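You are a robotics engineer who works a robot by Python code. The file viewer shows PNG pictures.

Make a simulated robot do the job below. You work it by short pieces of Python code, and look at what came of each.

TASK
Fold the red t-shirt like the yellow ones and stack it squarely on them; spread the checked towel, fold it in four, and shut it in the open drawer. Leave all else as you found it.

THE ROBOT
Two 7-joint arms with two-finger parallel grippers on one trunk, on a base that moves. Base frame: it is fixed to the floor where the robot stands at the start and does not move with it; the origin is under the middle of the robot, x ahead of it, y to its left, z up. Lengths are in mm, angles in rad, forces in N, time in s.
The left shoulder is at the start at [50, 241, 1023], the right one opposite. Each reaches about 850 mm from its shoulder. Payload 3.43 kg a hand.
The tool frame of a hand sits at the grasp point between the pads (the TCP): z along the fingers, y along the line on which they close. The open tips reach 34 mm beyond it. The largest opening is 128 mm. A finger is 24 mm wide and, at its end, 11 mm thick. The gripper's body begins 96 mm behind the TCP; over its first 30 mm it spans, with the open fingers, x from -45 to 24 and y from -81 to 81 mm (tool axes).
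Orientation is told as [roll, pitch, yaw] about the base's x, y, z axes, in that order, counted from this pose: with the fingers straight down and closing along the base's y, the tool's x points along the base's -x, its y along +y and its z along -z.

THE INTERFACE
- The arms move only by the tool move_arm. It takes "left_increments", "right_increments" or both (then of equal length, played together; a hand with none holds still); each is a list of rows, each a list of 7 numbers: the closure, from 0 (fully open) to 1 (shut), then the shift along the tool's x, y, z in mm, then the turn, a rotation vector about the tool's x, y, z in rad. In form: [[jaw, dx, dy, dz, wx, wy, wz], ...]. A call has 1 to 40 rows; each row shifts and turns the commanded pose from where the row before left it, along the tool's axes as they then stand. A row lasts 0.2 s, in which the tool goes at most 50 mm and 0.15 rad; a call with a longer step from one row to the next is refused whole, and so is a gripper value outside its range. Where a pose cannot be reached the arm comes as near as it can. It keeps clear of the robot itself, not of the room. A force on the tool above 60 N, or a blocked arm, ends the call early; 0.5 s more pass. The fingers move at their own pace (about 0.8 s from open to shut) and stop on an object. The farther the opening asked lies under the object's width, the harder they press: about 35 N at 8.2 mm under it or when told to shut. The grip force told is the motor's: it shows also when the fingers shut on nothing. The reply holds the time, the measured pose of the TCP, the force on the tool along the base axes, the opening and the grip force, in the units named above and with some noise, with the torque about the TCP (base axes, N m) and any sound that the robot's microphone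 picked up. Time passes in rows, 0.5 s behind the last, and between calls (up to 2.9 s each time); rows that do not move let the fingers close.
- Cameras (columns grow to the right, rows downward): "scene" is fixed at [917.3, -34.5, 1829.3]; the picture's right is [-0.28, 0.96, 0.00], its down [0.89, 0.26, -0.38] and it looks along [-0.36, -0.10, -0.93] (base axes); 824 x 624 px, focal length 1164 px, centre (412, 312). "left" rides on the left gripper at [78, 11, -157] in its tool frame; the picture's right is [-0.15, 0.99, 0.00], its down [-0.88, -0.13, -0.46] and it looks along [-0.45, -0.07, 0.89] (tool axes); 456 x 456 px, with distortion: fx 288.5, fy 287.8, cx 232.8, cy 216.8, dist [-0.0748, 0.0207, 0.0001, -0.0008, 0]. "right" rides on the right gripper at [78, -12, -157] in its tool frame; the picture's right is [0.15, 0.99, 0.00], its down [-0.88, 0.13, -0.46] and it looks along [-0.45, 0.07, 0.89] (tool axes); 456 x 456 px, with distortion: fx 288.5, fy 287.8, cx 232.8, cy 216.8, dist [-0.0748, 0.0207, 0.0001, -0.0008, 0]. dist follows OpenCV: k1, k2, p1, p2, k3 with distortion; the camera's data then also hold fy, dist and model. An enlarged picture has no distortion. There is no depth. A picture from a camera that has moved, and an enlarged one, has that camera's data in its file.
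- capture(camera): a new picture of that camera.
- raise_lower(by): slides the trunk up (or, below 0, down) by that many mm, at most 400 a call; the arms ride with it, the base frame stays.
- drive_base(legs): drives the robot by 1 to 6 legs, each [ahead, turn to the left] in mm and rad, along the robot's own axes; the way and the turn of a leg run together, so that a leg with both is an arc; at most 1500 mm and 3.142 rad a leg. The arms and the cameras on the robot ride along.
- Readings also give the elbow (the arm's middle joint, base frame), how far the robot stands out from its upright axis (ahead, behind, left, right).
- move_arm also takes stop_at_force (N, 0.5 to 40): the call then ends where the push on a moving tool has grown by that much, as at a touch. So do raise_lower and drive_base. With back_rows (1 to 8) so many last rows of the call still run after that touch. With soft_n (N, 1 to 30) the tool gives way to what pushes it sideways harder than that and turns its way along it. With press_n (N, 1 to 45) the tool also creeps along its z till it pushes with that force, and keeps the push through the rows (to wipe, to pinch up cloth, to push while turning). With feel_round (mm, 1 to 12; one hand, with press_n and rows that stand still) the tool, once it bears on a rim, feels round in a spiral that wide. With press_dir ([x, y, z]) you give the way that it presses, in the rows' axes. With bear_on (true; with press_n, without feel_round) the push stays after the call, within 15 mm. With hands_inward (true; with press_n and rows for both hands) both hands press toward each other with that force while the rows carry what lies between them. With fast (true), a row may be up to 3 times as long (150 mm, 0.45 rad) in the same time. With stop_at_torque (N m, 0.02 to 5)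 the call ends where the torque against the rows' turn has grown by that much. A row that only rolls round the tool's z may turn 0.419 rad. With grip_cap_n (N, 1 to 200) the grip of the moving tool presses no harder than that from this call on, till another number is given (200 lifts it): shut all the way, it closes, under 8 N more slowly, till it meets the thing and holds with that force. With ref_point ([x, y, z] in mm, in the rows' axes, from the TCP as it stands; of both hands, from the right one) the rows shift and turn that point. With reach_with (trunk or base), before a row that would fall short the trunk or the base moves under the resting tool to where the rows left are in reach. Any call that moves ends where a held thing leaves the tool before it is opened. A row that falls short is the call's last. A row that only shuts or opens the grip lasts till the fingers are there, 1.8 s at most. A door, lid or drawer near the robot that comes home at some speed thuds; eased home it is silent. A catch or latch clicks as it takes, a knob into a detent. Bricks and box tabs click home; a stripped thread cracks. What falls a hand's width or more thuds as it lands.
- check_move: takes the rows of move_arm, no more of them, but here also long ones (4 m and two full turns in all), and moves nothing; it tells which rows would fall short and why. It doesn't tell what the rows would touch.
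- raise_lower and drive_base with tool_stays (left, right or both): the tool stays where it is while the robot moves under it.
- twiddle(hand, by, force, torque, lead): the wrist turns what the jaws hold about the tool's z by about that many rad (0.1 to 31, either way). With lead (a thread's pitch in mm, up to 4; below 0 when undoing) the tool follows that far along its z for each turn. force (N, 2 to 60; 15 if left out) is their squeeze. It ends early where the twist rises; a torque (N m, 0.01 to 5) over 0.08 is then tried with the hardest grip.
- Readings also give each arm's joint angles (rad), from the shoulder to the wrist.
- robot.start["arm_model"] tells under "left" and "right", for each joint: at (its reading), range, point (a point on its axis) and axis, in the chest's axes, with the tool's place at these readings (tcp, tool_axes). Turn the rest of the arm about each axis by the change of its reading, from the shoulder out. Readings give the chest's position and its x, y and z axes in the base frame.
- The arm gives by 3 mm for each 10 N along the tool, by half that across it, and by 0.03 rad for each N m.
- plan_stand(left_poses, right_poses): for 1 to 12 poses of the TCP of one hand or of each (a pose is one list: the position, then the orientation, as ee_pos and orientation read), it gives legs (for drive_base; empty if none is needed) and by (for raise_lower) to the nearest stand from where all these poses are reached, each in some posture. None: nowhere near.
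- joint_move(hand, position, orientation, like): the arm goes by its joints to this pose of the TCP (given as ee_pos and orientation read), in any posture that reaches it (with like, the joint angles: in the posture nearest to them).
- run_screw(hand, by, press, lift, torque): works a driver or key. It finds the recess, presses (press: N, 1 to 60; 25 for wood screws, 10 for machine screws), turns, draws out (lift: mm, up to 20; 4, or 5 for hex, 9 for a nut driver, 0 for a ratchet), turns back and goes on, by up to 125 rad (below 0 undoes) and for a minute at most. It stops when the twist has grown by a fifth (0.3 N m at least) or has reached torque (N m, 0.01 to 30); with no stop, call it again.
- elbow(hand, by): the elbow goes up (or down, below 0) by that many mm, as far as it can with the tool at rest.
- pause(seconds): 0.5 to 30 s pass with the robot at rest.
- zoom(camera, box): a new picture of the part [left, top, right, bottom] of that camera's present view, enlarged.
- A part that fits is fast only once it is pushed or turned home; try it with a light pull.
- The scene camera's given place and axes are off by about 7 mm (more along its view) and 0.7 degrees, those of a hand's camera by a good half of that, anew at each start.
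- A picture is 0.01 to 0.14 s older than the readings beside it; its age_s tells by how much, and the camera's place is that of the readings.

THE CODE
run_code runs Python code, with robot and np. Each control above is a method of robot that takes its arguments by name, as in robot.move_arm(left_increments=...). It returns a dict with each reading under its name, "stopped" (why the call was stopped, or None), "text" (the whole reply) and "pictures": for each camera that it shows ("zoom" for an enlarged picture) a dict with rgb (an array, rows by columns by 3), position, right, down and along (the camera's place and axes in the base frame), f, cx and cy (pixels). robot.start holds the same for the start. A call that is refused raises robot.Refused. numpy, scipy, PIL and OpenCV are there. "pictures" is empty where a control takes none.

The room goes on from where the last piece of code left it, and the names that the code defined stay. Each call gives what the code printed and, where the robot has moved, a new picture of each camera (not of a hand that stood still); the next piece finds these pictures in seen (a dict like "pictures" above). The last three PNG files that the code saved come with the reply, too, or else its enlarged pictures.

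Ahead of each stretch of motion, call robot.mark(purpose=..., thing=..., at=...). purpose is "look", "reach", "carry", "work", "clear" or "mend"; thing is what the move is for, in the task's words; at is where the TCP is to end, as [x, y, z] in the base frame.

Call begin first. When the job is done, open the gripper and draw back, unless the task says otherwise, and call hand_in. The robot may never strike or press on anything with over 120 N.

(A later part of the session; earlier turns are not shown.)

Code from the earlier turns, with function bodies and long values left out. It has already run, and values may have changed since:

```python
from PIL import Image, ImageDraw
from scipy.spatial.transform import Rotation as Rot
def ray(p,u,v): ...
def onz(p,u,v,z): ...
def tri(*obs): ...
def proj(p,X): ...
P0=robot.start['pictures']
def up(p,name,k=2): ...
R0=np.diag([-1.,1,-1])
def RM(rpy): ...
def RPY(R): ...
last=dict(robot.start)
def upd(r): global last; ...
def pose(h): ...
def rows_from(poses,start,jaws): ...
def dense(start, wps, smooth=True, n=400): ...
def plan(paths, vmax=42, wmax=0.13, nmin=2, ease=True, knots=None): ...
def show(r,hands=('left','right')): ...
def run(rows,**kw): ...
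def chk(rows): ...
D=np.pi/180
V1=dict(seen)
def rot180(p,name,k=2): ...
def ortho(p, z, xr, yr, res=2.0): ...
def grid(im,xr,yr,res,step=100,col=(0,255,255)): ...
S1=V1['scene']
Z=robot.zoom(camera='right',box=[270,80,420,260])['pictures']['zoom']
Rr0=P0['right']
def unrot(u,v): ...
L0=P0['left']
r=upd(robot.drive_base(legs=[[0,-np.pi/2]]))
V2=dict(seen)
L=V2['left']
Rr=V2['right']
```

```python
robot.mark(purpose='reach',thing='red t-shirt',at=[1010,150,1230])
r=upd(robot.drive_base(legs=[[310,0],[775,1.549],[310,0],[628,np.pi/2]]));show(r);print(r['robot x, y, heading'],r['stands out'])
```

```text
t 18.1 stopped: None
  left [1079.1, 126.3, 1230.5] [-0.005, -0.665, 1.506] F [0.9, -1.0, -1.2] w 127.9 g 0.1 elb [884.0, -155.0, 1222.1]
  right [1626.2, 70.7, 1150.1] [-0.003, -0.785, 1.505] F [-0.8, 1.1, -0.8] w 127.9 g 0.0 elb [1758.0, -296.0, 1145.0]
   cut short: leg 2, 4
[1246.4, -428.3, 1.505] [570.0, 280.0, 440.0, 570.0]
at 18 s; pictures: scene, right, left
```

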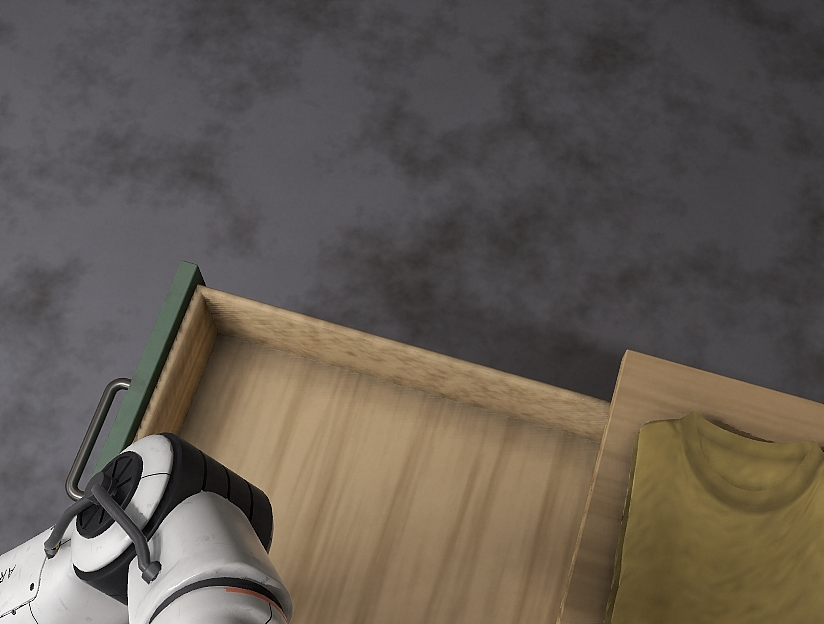

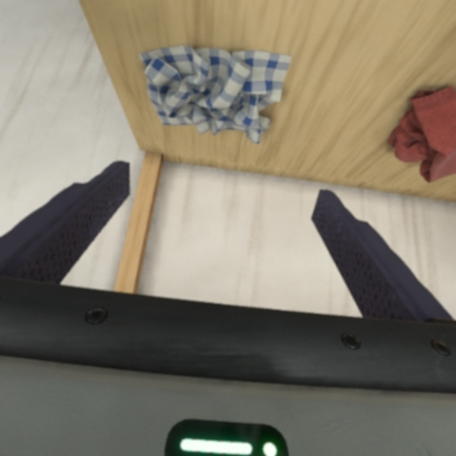

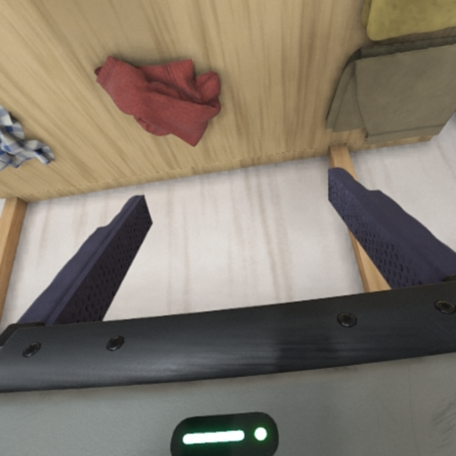

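```python
V3=dict(seen);L=V3['left'];Rr=V3['right']
xr=(450,1950);yr=(-50,750)
a=grid(ortho(L,800,xr,yr,1.5),xr,yr,1.5);b=grid(ortho(Rr,800,xr,yr,1.5),xr,yr,1.5)
Image.fromarray(np.vstack([a,b])).save('o.png')
grid(ortho(V1['left'],800,xr,yr,1.5),xr,yr,1.5).save('o1.png')
def zm(cam,box,name=None,flip=True,k=2):
    Z=robot.zoom(camera=cam,box=[int(b) for b in box])['pictures']['zoom']
    if name:
        im=Z['rgb'][::-1,::-1] if flip else Z['rgb']
        Image.fromarray(im).resize((im.shape[1]*k,im.shape[0]*k),Image.LANCZOS).save(name)
    return Z
Z3=zm('left',[85,30,235,180],'z.png')
```

```text
at 18 s; pictures: o.png, o1.png, z.png
```

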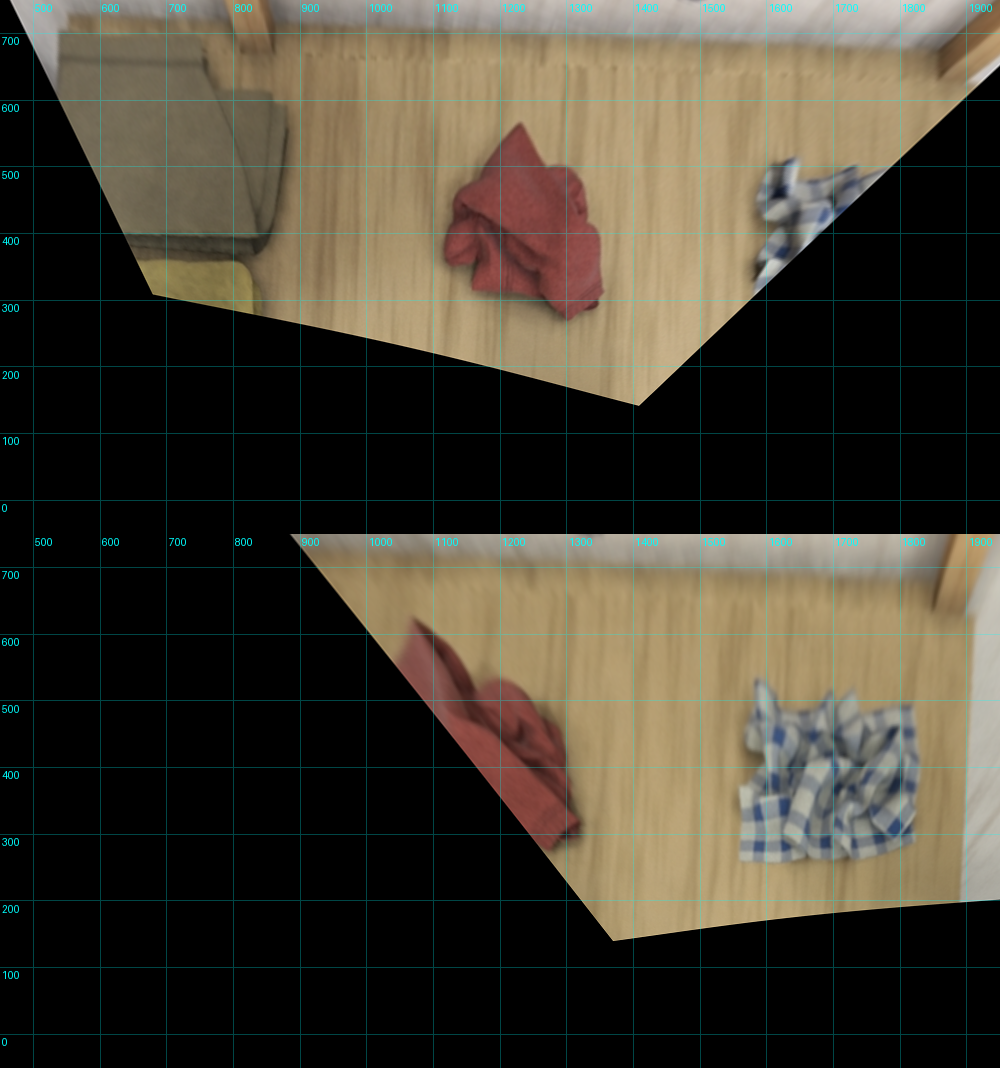

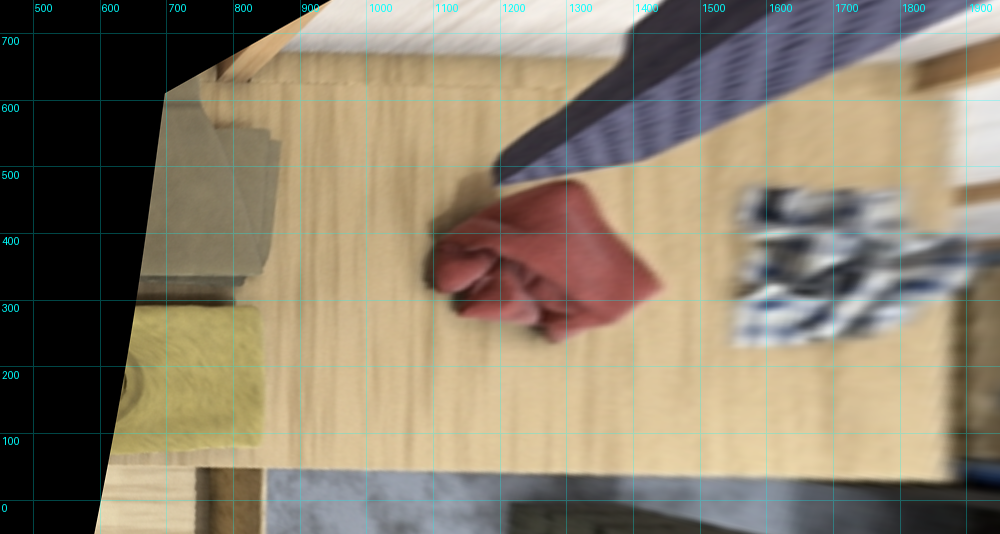

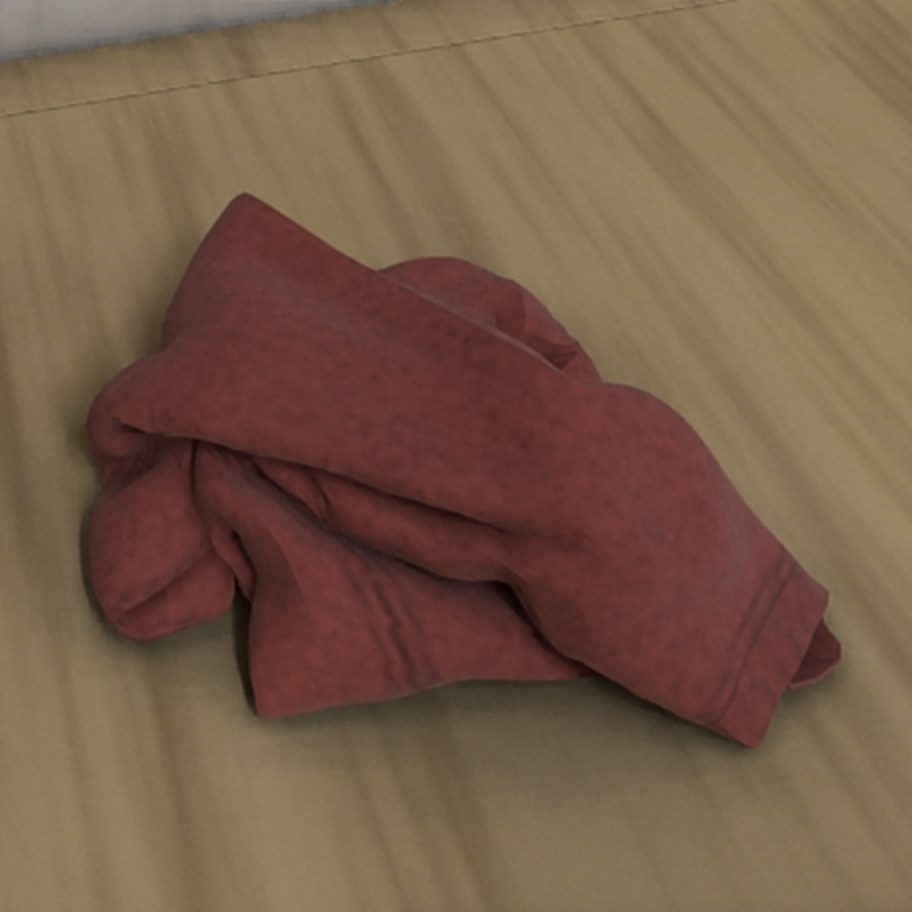

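```python
Z3r=zm('right',[345,75,456,186],'z.png')
Z3t=zm('right',[130,10,300,180],'z2.png')
AM=robot.start['arm_model']
def fk(h,q):
    m=AM[h];R=np.eye(3);t=np.zeros(3);pts=[];axs=[]
    for i in range(7):
        p=R@np.array(m['point'][i])+t;a=R@np.array(m['axis'][i]);a/=np.linalg.norm(a)
        pts.append(p);axs.append(a)
        Q=Rot.from_rotvec(a*(q[i]-m['at'][i])).as_matrix();R=Q@R;t=Q@(t-p)+p
    return R@np.array(m['tcp'])+t,R@np.array(m['tool_axes']).T,np.array(pts),np.array(axs)
def chest(): return np.array(last['chest position'],float),np.array(last['chest axes'],float).T
def fkw(h,q,ch=None):
    c,C=ch or chest();p,R,pts,axs=fk(h,q);return c+C@p,C@R,c+pts@C.T
for h in ('left','right'):
    p,R,pts=fkw(h,last[h+'_joint angles']);print(h,last[h+'_joint angles'],p,last[h+'_ee_pos'],np.round(RPY(R),2).tolist(),pts[3])
print(last['chest position'],last['chest axes'],last['trunk travel left (down, up)'])
```

```text
left [2.354, 0.515, -1.452, 1.213, -1.531, 1.77, -2.435] [1079.3  126.4 1230.3] [1079.1, 126.3, 1230.5] [-0.0, -0.66, 1.5] [ 883.9 -155.6 1222.5]
right [2.407, 1.075, -1.658, 1.689, -1.557, 1.529, -2.527] [1626.3   70.8 1150.3] [1626.2, 70.7, 1150.1] [-0.0, -0.79, 1.5] [1757.6 -296.1 1144.6]
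[1244.0, -425.5, 1023.4] [[0.0637, 0.998, 0.0005], [-0.998, 0.0637, 0.0002], [0.0002, -0.0005, 1.0]] [-195.0, 206.0]
at 18 s; pictures: z.png, z2.png
```

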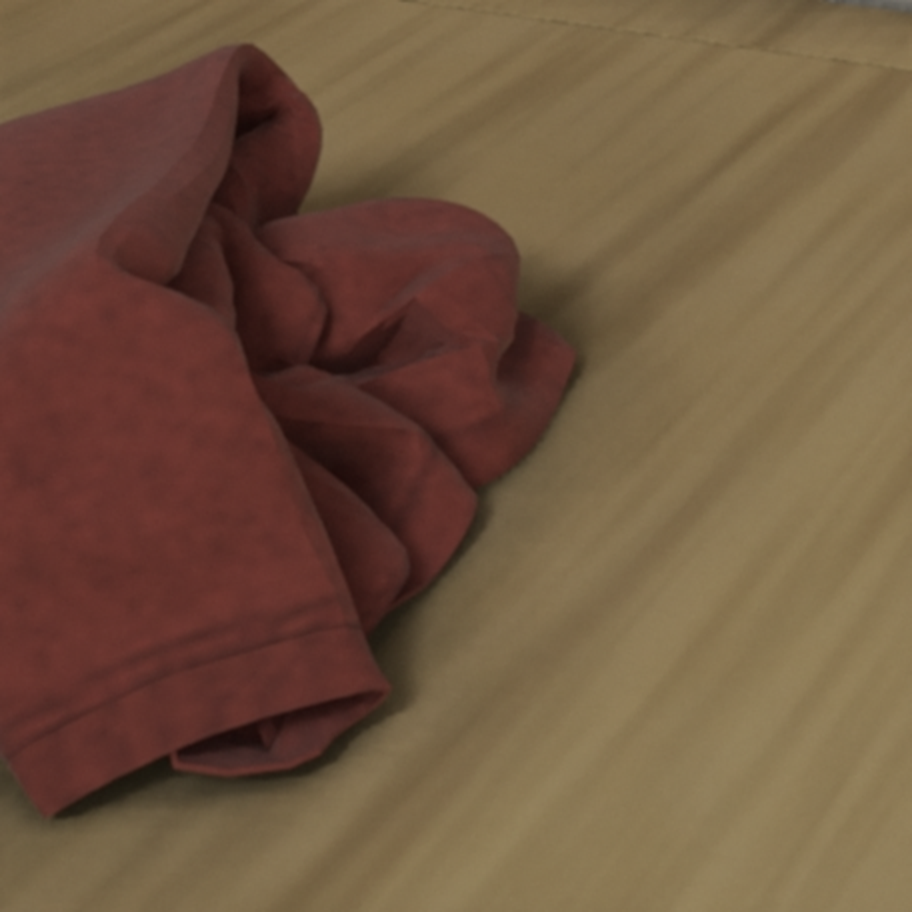

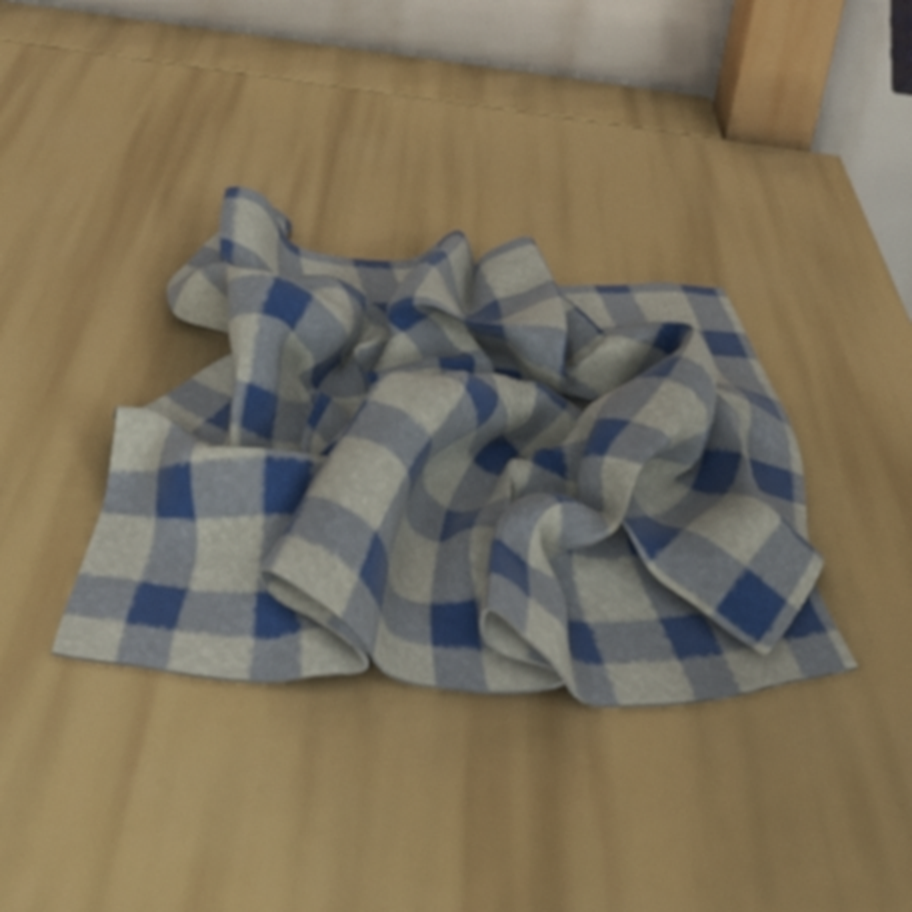

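```python
robot.mark(purpose='reach',thing='red t-shirt',at=[1110,340,1080])
r=upd(robot.drive_base(legs=[[258,0.04]]));show(r);print(r['robot x, y, heading'])
if not r['stopped']:
    r=upd(robot.raise_lower(by=130));show(r);print(r['chest position'])
PSI=88*D
def O(yaw=0,tilt=0,roll=0):
    # yaw (deg) from facing the table, + to the left; tilt (deg): fingers point ahead; roll (deg): fingers point to the left
    return Rot.from_euler('z',PSI+yaw*D).as_matrix()@Rot.from_euler('y',-tilt*D).as_matrix()@Rot.from_euler('x',roll*D).as_matrix()@R0
rows=plan({'left':[([1100,350,1040],O(-15,0),0.3)],'right':[([1370,330,1020],O(15,0),0.3)]})
chk(rows)
```

```text
t 19.8 stopped: None
  left [1069.1, 383.8, 1229.1] [-0.005, -0.661, 1.545] F [1.8, -0.6, -0.7] w 127.9 g 0.1 elb [885.0, 93.0, 1222.0]
  right [1617.9, 349.3, 1148.8] [-0.004, -0.782, 1.543] F [-0.5, 1.0, -0.9] w 127.9 g 0.0 elb [1763.0, -14.0, 1145.0]
[1252.0, -160.5, 1.54]
t 22.0 stopped: None
  left [1069.2, 382.4, 1359.6] [-0.005, -0.665, 1.545] F [-0.2, -0.2, -0.5] w 127.9 g 0.1 elb [885.0, 93.0, 1352.0]
  right [1618.0, 348.5, 1278.7] [-0.004, -0.785, 1.543] F [-0.9, 1.9, 0.7] w 127.9 g 0.1 elb [1763.0, -14.0, 1274.0]
[1255.3, -162.6, 1152.5]
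10 rows: every row is in reach
at 22 s; pictures: scene, right, left
```

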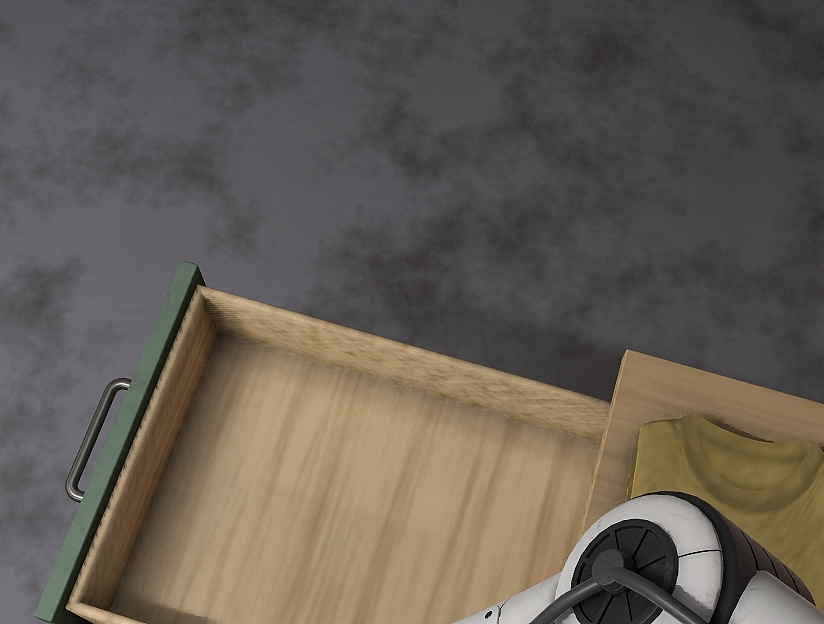

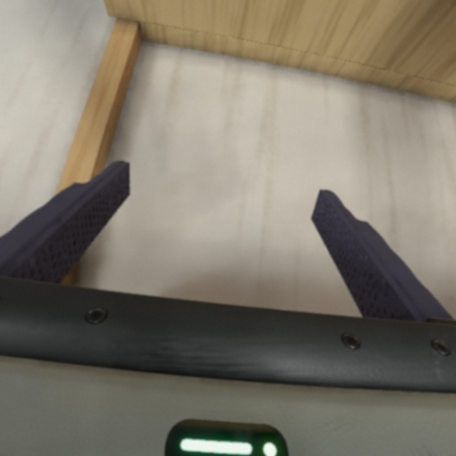

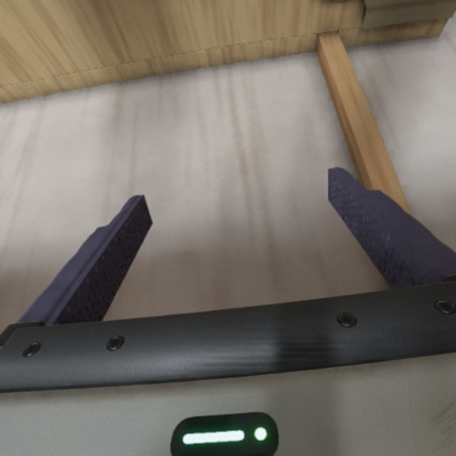

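```python
rows=plan({'left':[([1100,370,1040],O(-10,0),0.0)],'right':[([1370,350,1020],O(10,0),0.0)]})
robot.mark(purpose='reach',thing='red t-shirt',at=[1370,350,1020])
r=run(rows);print(r['left_joint angles'],r['right_joint angles'])
def cap(c): return robot.capture(camera=c)['pictures'][c]
def zworld(cam,X,half,name=None,flip=True,k=2,p=None):
    p=p or cap(cam);uv,z=proj(p,X);u,v=uv[0];h=half/z[0]*p['f'];W,H=p['rgb'].shape[1],p['rgb'].shape[0]
    h=min(h,min(W,H)/2);u=min(max(u,h),W-h);v=min(max(v,h),H-h)
    return zm(cam,[u-h,v-h,u+h,v+h],name,flip,k)
V4={c:cap(c) for c in ('left','right')}
Z4l=zworld('left',[1235,385,840],150,'zl.png',p=V4['left']);Z4r=zworld('right',[1235,385,840],150,'zr.png',p=V4['right'])
```

```text
t 24.6 stopped: None
  left [1099.9, 369.9, 1040.5] [0.003, 0.002, 1.361] F [0.1, -1.0, 0.6] w 127.9 g 0.1 elb [886.0, 165.0, 1229.0]
  right [1369.7, 349.2, 1020.7] [0.002, -0.002, 1.712] F [1.0, 2.4, -0.5] w 127.9 g 0.0 elb [1601.0, 156.0, 1254.0]
   left joints allow a turn about the tool's z of: [0.524, -5.585] | right joints allow a turn about the tool's z of: [5.585, -0.698]
[1.852, 0.518, -1.616, 1.358, -1.353, 1.717, -2.477] [1.934, 0.379, -1.792, 1.381, -1.223, 1.557, -2.346]
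at 25 s; pictures: scene, right, left, zl.png, zr.png
```

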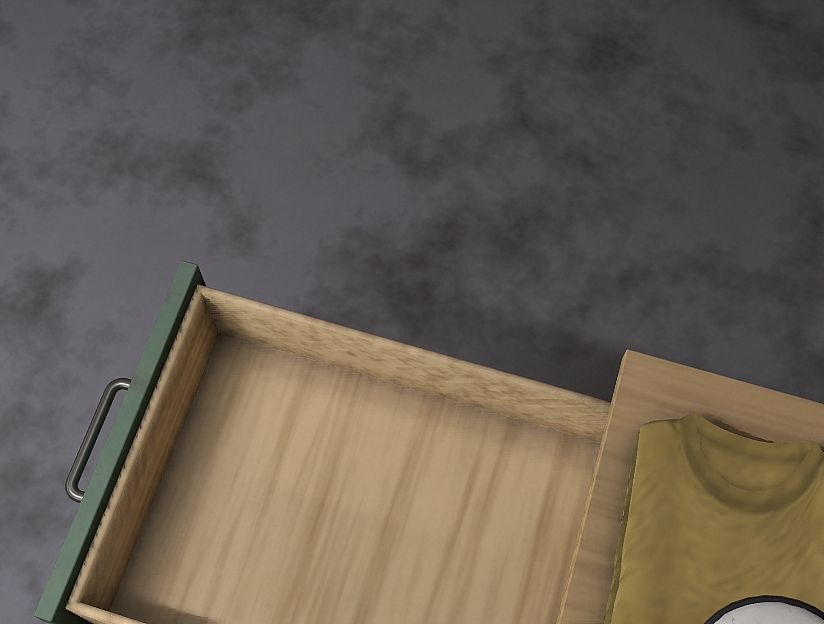

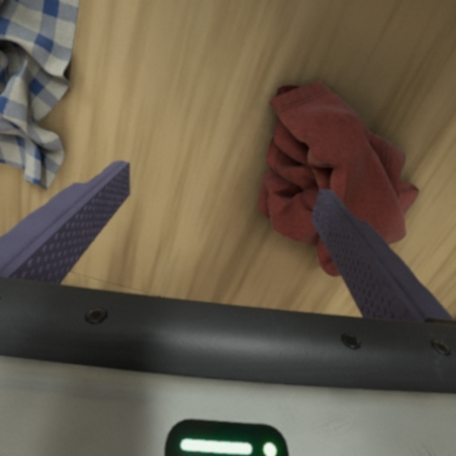

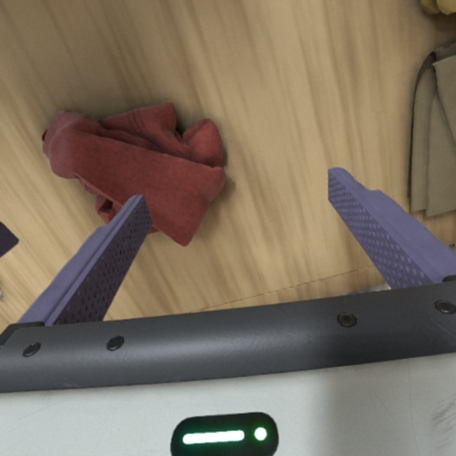

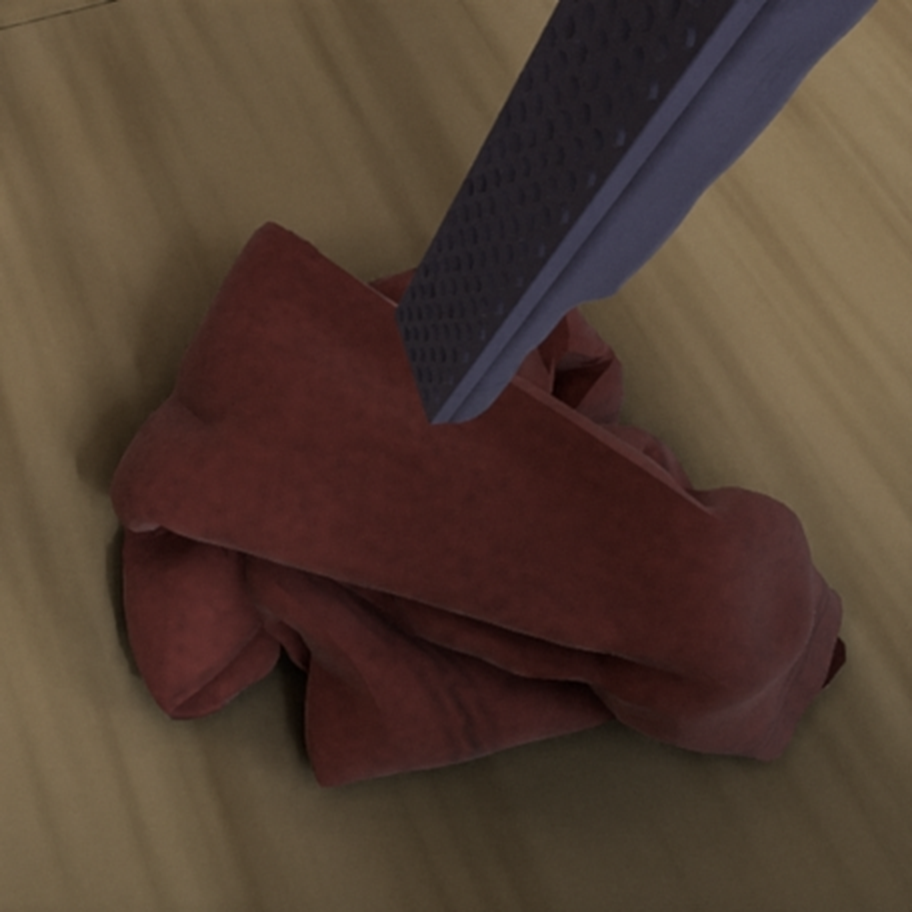

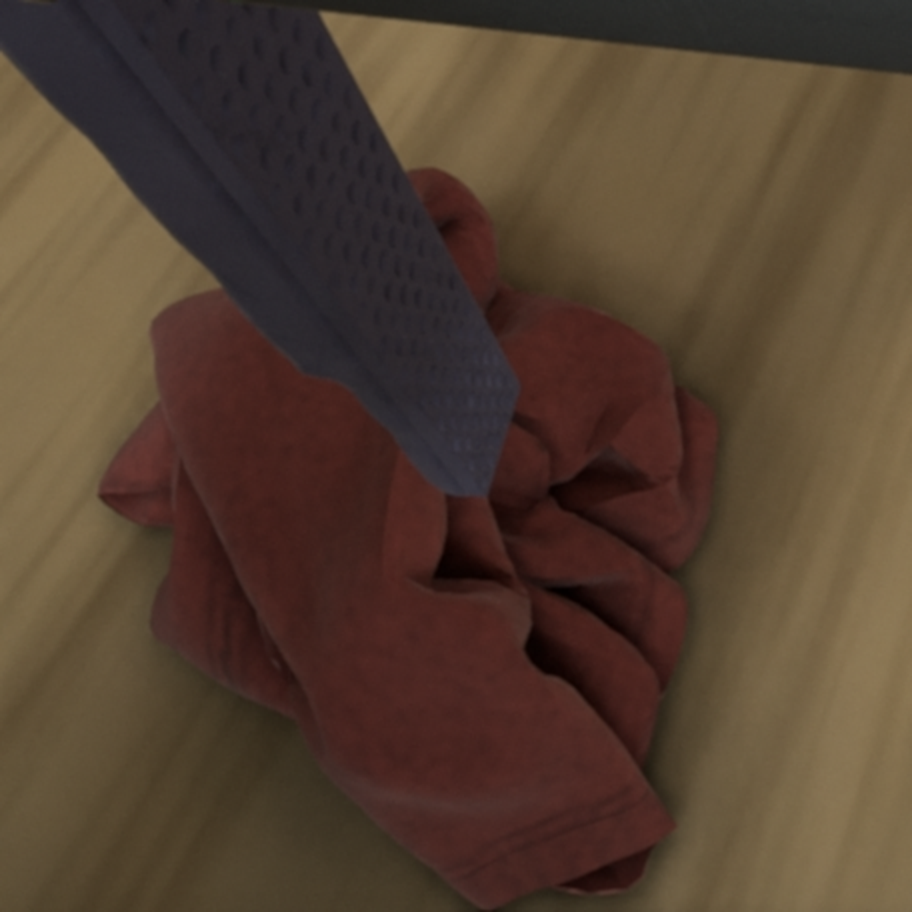

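```python
def F(Z,u,v,k=2):
    H,W=Z['rgb'].shape[:2];return (Z,W-1-((u+.5)/k-.5),H-1-((v+.5)/k-.5))
print('sleeve corner A',tri(F(Z4l,775,759),F(Z4r,487,908)),tri(F(Z3,754,747),F(Z3r,50,818)))
print('sleeve corner B',tri(F(Z4l,840,600),F(Z4r,676,826)),tri(F(Z3,828,592),F(Z3r,388,690)))
print('apex',tri(F(Z4l,270,222),F(Z4r,425,168)),tri(F(Z3,245,193),F(Z3r,245,43)))
print('left tip',tri(F(Z4l,178,718),F(Z4r,99,495)))
print('second hem corner',tri(F(Z4l,322,785),F(Z4r,152,630)))
print('crease',tri(F(Z4l,712,512),F(Z4r,430,587)))
print('ridge left',tri(F(Z4l,125,525),F(Z4r,152,322)))
a=zworld('right',[1270,340,850],70,'z.png',p=V4['right'])
b=zworld('left',[1210,330,820],80,'z2.png',p=V4['left'])
```

```text
sleeve corner A (array([1294.6,  255.7,  817.1]), [1.8, 1.8]) (array([1290.7,  257. ,  820.1]), [0.8, 0.8])
sleeve corner B (array([1342.5,  292.3,  822.9]), [0.4, 0.4]) (array([1339.1,  294.4,  826.9]), [0.5, 0.5])
apex (array([1198.9,  461.3,  889.2]), [0.6, 0.6]) (array([1198.4,  456.8,  894.7]), [0.6, 0.6])
left tip (array([1117.4,  334.6,  834.5]), [0.2, 0.2])
second hem corner (array([1153.4,  300.4,  823.1]), [0.8, 0.8])
crease (array([1269.8,  325.8,  899.5]), [0.5, 0.5])
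ridge left (array([1120.7,  390.4,  862.6]), [0.1, 0.1])
at 25 s; pictures: z.png, z2.png
```

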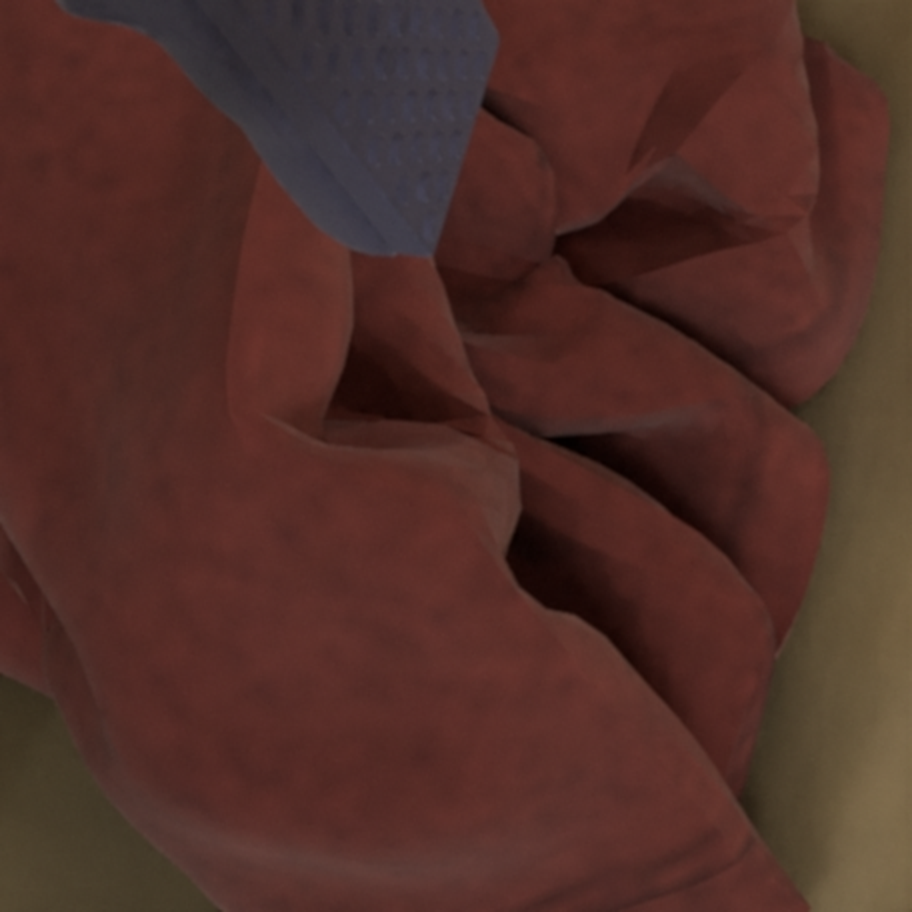

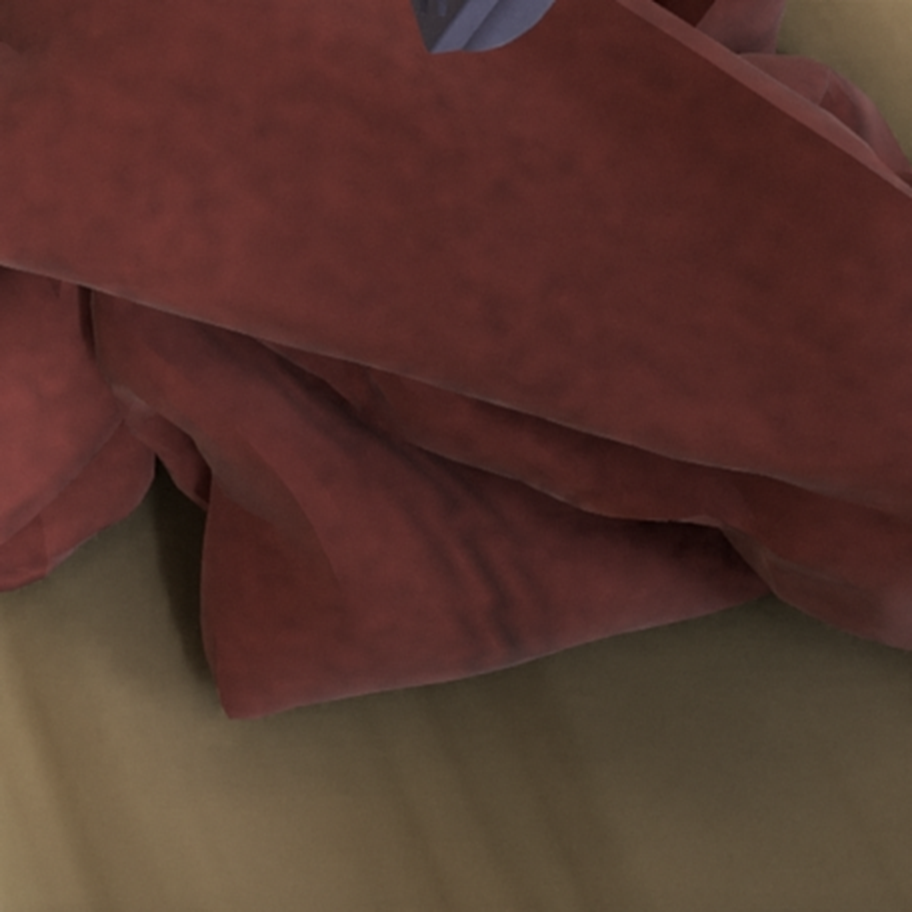

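```python
for z in (805,820,835): print(z,onz(*F(Z4r,642,762),z),onz(*F(Z3r,372,632),z),onz(*F(Z4r,662,700),z),onz(*F(Z3r,410,585),z), onz(*F(Z4r,300,715),z), onz(*F(Z4l,610,718),z))
print(tri(F(Z4r,662,700),F(Z3r,410,585)))
def overlay(Z,pts,name,flip=True,k=2,lines=()):
    im=Z['rgb'];H,W=im.shape[:2]
    I=Image.fromarray(im[::-1,::-1] if flip else im).resize((W*k,H*k),Image.LANCZOS);d=ImageDraw.Draw(I)
    def px(X):
        uv,_=proj(Z,X)
        if flip: uv=np.c_[W-1-uv[:,0],H-1-uv[:,1]]
        return (uv+.5)*k-.5
    for i,(u,v) in enumerate(px(pts) if len(pts) else []): d.ellipse([u-4,v-4,u+4,v+4],outline=(0,255,0));d.text((u+6,v),str(i),fill=(0,255,0))
    for l in lines: d.line([tuple(q) for q in px(l)],fill=(0,255,255))
    I.save(name)
def tipbox(p,R,w):
    out=[]
    for s in (1,-1):
        out.append([p+R@np.array([x,s*y,34]) for x,y in [(-12,w/2),(12,w/2),(12,w/2+11),(-12,w/2+11),(-12,w/2)]])
    out.append([p+R@np.array([x,y,34]) for x,y in [(-12,w/2),(12,w/2),(12,-w/2),(-12,-w/2),(-12,w/2)]])
    return out
g=np.array([1313,277,845.]);overlay(Z4r,[g],'a.png',lines=tipbox(g,O(38),90))
def ik(h,p,R,q0=None,ch=None,iters=150):
    c,C=ch or chest();pt=C.T@(np.array(p,float)-c);Rt=C.T@R
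    q=np.array(q0 if q0 is not None else last[h+'_joint angles'],float);rg=np.array(AM[h]['range'])
    for it in range(iters):
        a,A,pts,axs=fk(h,q);e=np.r_[(pt-a)/300,Rot.from_matrix(Rt@A.T).as_rotvec()]
        if np.linalg.norm(e)<1e-3: break
        J=np.vstack([np.cross(axs,a-pts).T/300,axs.T])
        W=np.ones(7)
        for _ in range(3):
            Jw=J*W;dq=W*(Jw.T@np.linalg.solve(Jw@Jw.T+1e-3*np.eye(6),e))
            hit=((q+dq<rg[:,0]+.03)&(dq<0))|((q+dq>rg[:,1]-.03)&(dq>0))
            if not (hit&(W>0.02)).any(): break
            W[hit]=0.01
        q=np.clip(q+dq*min(1,0.25/max(1e-9,abs(dq).max())),rg[:,0]+.03,rg[:,1]-.03)
    return q,float(np.linalg.norm(e[:3])*300),float(np.linalg.norm(e[3:]))
def tik(h,seq,ch=None,q=None):
    for p,R,*_ in seq:
        q,ep,er=ik(h,p,R,q,ch);print(h,np.array(p),np.round(q,2).tolist(),'err %.0f %.2f'%(ep,er),'elbow',fkw(h,q,ch)[2][3])
    return q
tik('right',[(g,O(38)),([1330,300,1150],O(35,35)),([1340,330,1520],O(30,80))])
tik('left',[([1030,260,1100],O(-20,30)),([1010,200,1170],O(-50,60,0))])
```

```text
805 [1322.4  308.3  805. ] [1307.2  334.   805. ] [1321.8  329.2  805. ] [1305.8  351.2  805. ] [1205.6  289.6  805. ] [1257.5  286.5  805. ]
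820 [1325.2  306.9  820. ] [1319.1  317.9  820. ] [1324.7  326.9  820. ] [1317.7  334.5  820. ] [1213.1  288.9  820. ] [1250.5  286.9  820. ]
835 [1328.   305.5  835. ] [1331.   301.8  835. ] [1327.5  324.7  835. ] [1329.6  317.8  835. ] [1220.6  288.3  835. ] [1243.4  287.3  835. ]
(array([1325.5,  325.1,  828.8]), [0.9, 0.9])
right [1313.  277.  845.] [1.67, 0.31, -1.93, 1.65, -1.5, 1.24, -2.48] err 0 0.00 elbow [1581.   179.3 1176.9]
right [1330  300 1150] [2.15, 0.68, -1.59, 1.96, -1.43, 1.25, -2.39] err 0 0.00 elbow [1683.1   88.8 1290.2]
right [1340  330 1520] [2.45, 0.6, -1.34, 1.48, -1.6, 1.11, -2.49] err 0 0.00 elbow [1659.6   43.2 1362.4]
left [1030  260 1100] [2.01, 1.21, -1.47, 2.25, -1.46, 1.47, -2.42] err 0 0.00 elbow [ 735.    14.7 1209. ]
left [1010  200 1170] [0.55, 1.01, 0.47, 2.37, -1.28, 1.62, -2.97] err 16 0.05 elbow [ 749.8   -3.8 1028.8]
at 25 s; pictures: a.png
```

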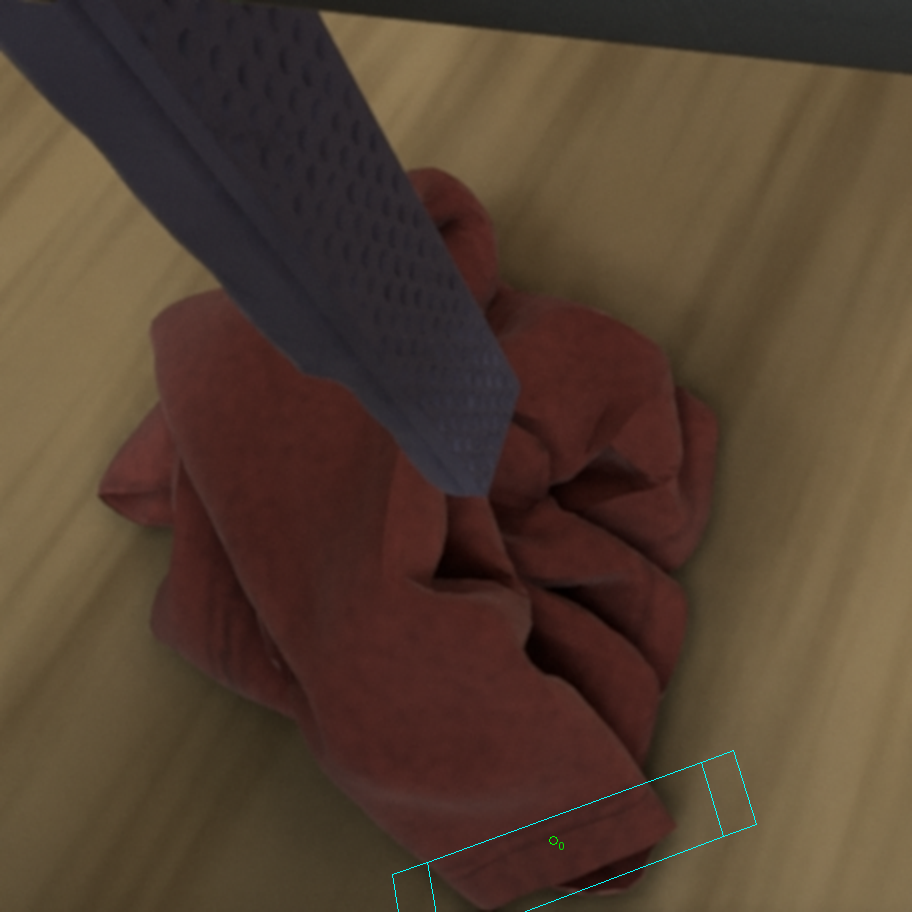

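```python
def still(h,j,n=1): return {h:[[j,0,0,0,0,0,0]]*n}
def cat(*rs): return {h:sum([r[h] for r in rs],[]) for h in rs[0]}
g=np.array([1312,279,846.])
robot.mark(purpose='reach',thing='red t-shirt',at=g.tolist())
rows=plan({'right':[(g+[2,-2,85],O(38),0.25),(g,O(38),0.25)]},vmax=34)
r=run(rows)
r=run(cat(still('right',0.5),still('right',0.75),still('right',1)))
```

```text
t 26.7 stopped: None
  right [1312.9, 277.9, 854.1] [0.002, 0.0, 2.197] F [4.3, -3.9, 17.1] w 96.2 g 0.0 elb [1582.0, 179.0, 1178.0]
   right joints allow a turn about the tool's z of: [5.76, -0.524]
t 30.5 stopped: None
  right [1311.4, 279.5, 854.1] [0.002, -0.002, 2.195] F [0.9, -0.7, 17.0] w 4.7 g 34.7 elb [1581.0, 179.0, 1177.0]
   right joints allow a turn about the tool's z of: [5.76, -0.524]
at 31 s; pictures: scene, right
```

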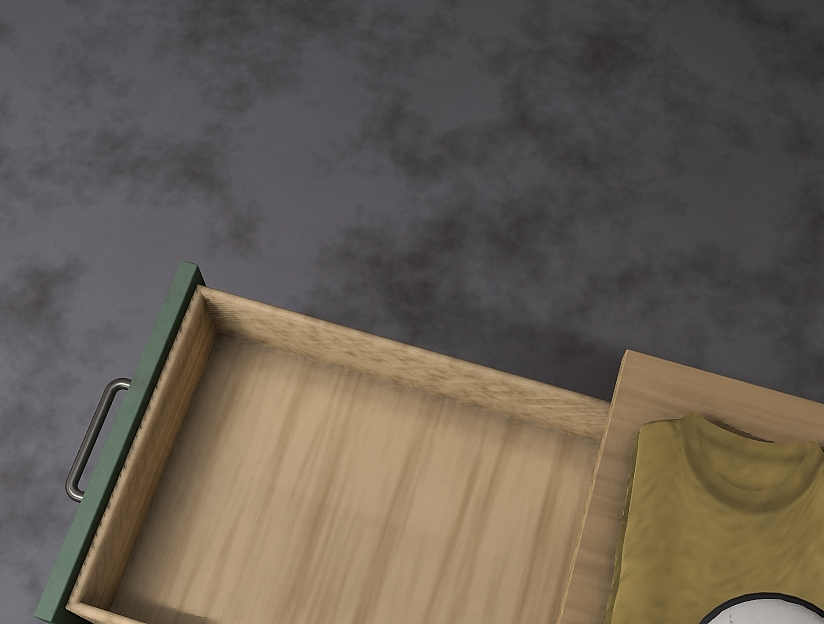

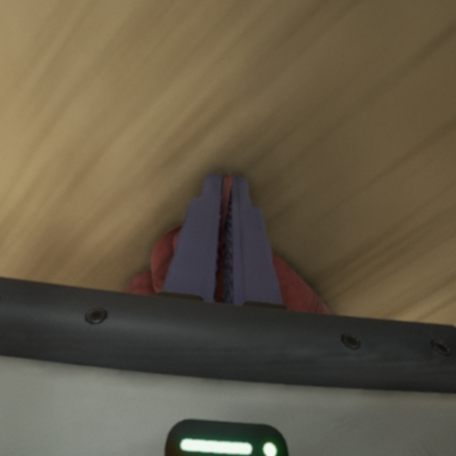

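```python
TZ=820
zworld('left',[1290,300,850],80,'z.png')
xr=(450,1950);yr=(-50,750)
a=grid(ortho(V3['left'],TZ,xr,yr,1.5),xr,yr,1.5);b=grid(ortho(V1['left'],TZ,xr,yr,1.5),xr,yr,1.5)
Image.fromarray(np.vstack([a,b])).save('o.png')
tik('left',[([1030,300,1100],O(-20,30)),([1030,260,1170],O(-45,50,0))])
tik('left',[([1030,300,1100],O(-10,20,-30)),([1000,330,1170],O(-10,10,-70))])
```

```text
left [1030  300 1100] [1.96, 1.14, -1.48, 2.11, -1.51, 1.44, -2.49] err 0 0.00 elbow [ 745.7   35.1 1211.5]
left [1030  260 1170] [0.95, 0.77, 0.07, 2.17, -1.58, 1.92, -2.97] err 0 0.00 elbow [ 802.4   88.3 1040.6]
left [1030  300 1100] [1.77, 1.2, -1.36, 1.82, -1.08, 1.39, -2.73] err 0 0.00 elbow [ 737.4   27.7 1183.2]
left [1000  330 1170] [1.38, 0.96, -0.87, 1.14, -0.64, 1.76, -2.93] err 0 0.00 elbow [ 774.1   86.5 1129.9]
at 31 s; pictures: z.png, o.png
```

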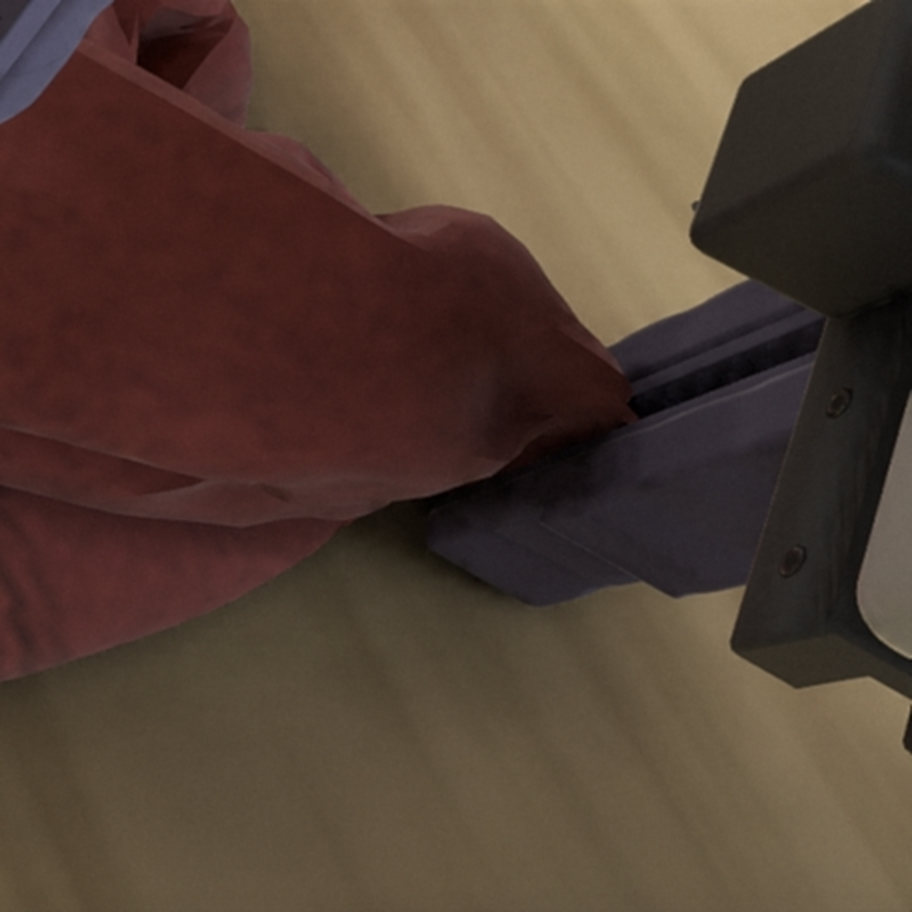

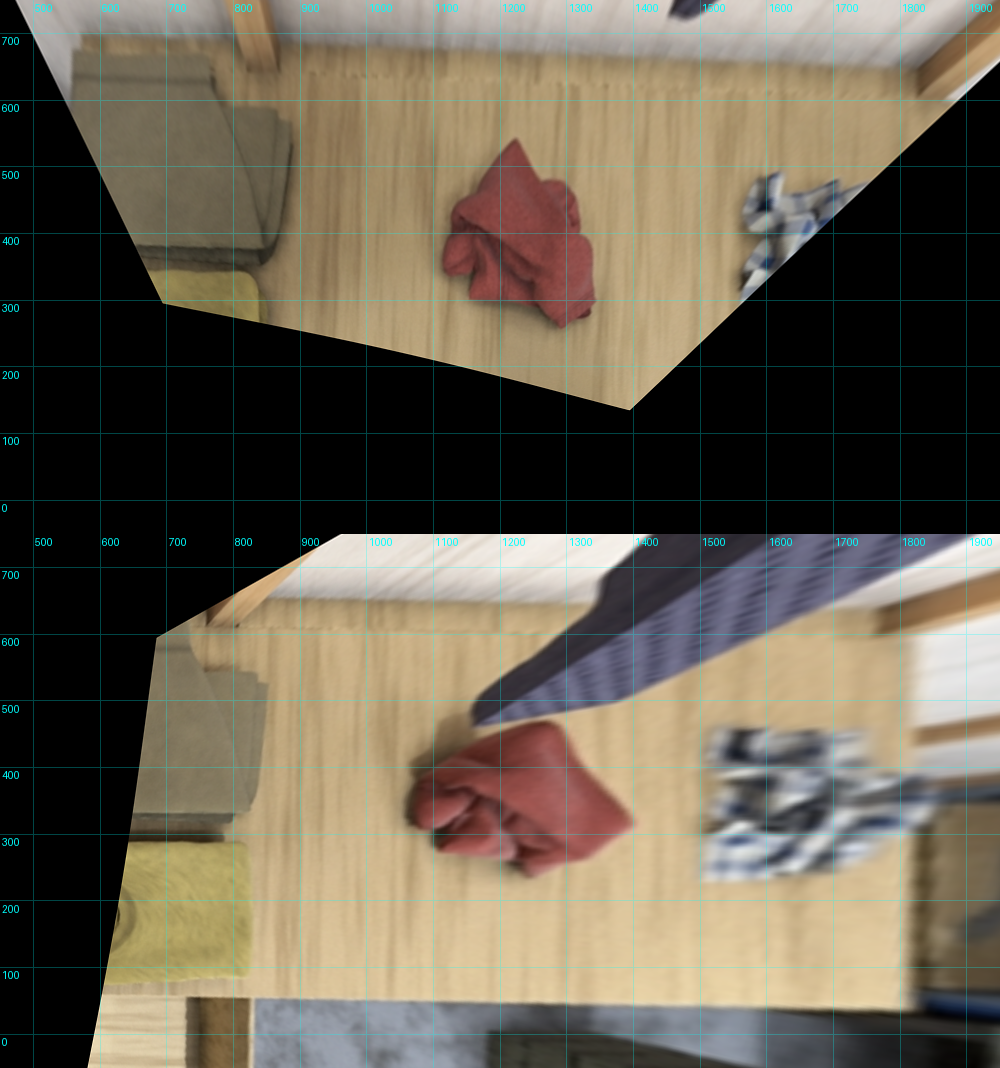

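```python
rows=plan({'right':[([1300,300,1000],O(36,10),1),([1310,320,1250],O(33,45),1),([1330,330,1540],O(30,78),1)],
           'left':[([1060,360,1090],O(-8,2,-22),0),([1030,350,1150],O(-5,4,-52),0),([1010,340,1200],O(-3,5,-80),0)]},vmax=38)
c=chk(rows)
if 'every row' in c['text']:
    robot.mark(purpose='work',thing='red t-shirt',at=[1330,330,1540])
    r=run(rows);print(r['left_joint angles'],r['right_joint angles'])
```

```text
19 rows: every row is in reach
t 34.4 stopped: stopped in row 18 (right hand): the force on the tool passed its limit at 71 N (the readings are from after the stop); the commanded pose is now the measured one
  right [1317.8, 328.8, 1416.6] [-0.005, -1.072, 2.089] F [0.9, -2.4, -10.3] w 4.7 g 35.1 elb [1649.0, 64.0, 1355.0]
  left [1013.6, 344.7, 1187.0] [-1.257, -0.087, 1.471] F [0.4, -2.7, 0.3] w 127.9 g 0.1 elb [766.0, 79.0, 1155.0]
   left joints allow a turn about the tool's z of: [0.175, -6.283] | right joints allow a turn about the tool's z of: [5.76, -0.524] | stops so far: 1, the hardest at 71 N | stopped in row 18 (right hand): the force on the tool passed its limit at 71 N (the readings are from after the stop); the commanded pose is now the measured one
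[1.531, 1.014, -1.127, 1.18, -0.504, 1.609, -2.861] [2.377, 0.555, -1.353, 1.534, -1.471, 1.297, -2.494]
at 35 s; hardest force stop 71 N; pictures: scene, right, left
```

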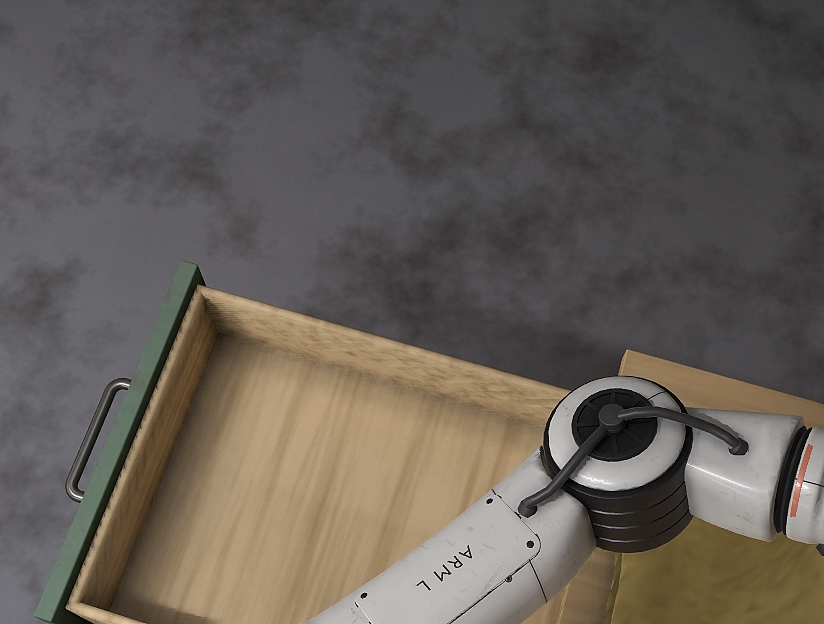

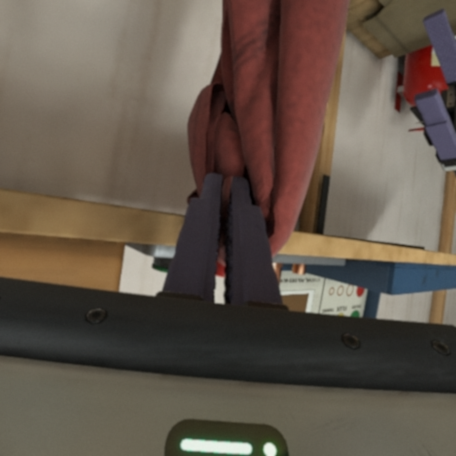

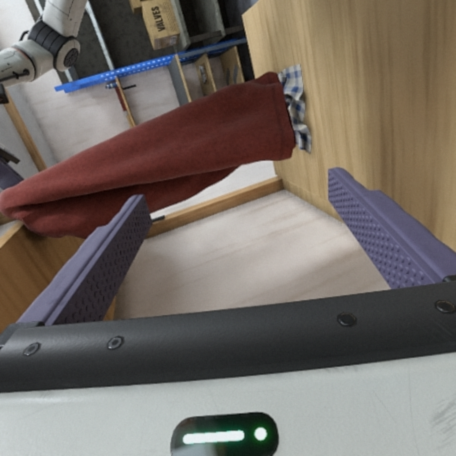

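```python
V5=dict(seen)
def upright(p,name,k=2):
    # rotate by multiples of 90 degrees so that the world's up is the picture's up
    u=np.array([p['right'][2],p['down'][2]]);im=p['rgb']
    n=int(np.round(np.arctan2(u[0],-u[1])/(np.pi/2)))%4
    im=np.rot90(im,n);Image.fromarray(np.ascontiguousarray(im)).resize((im.shape[1]*k,im.shape[0]*k),Image.LANCZOS).save(name);return n
print(upright(V5['left'],'l.png'),upright(V5['right'],'r.png'))
Z5=zm('right',[100,150,400,350]);upright(Z5,'z.png')
print(V5['right']['position'],V5['left']['position'])
r=robot.pause(seconds=0.5) if False else None
```

```text
3 2
[1413.5  181.6 1423.9] [ 853.3  279.4 1217.8]
at 38 s; pictures: l.png, r.png, z.png
```

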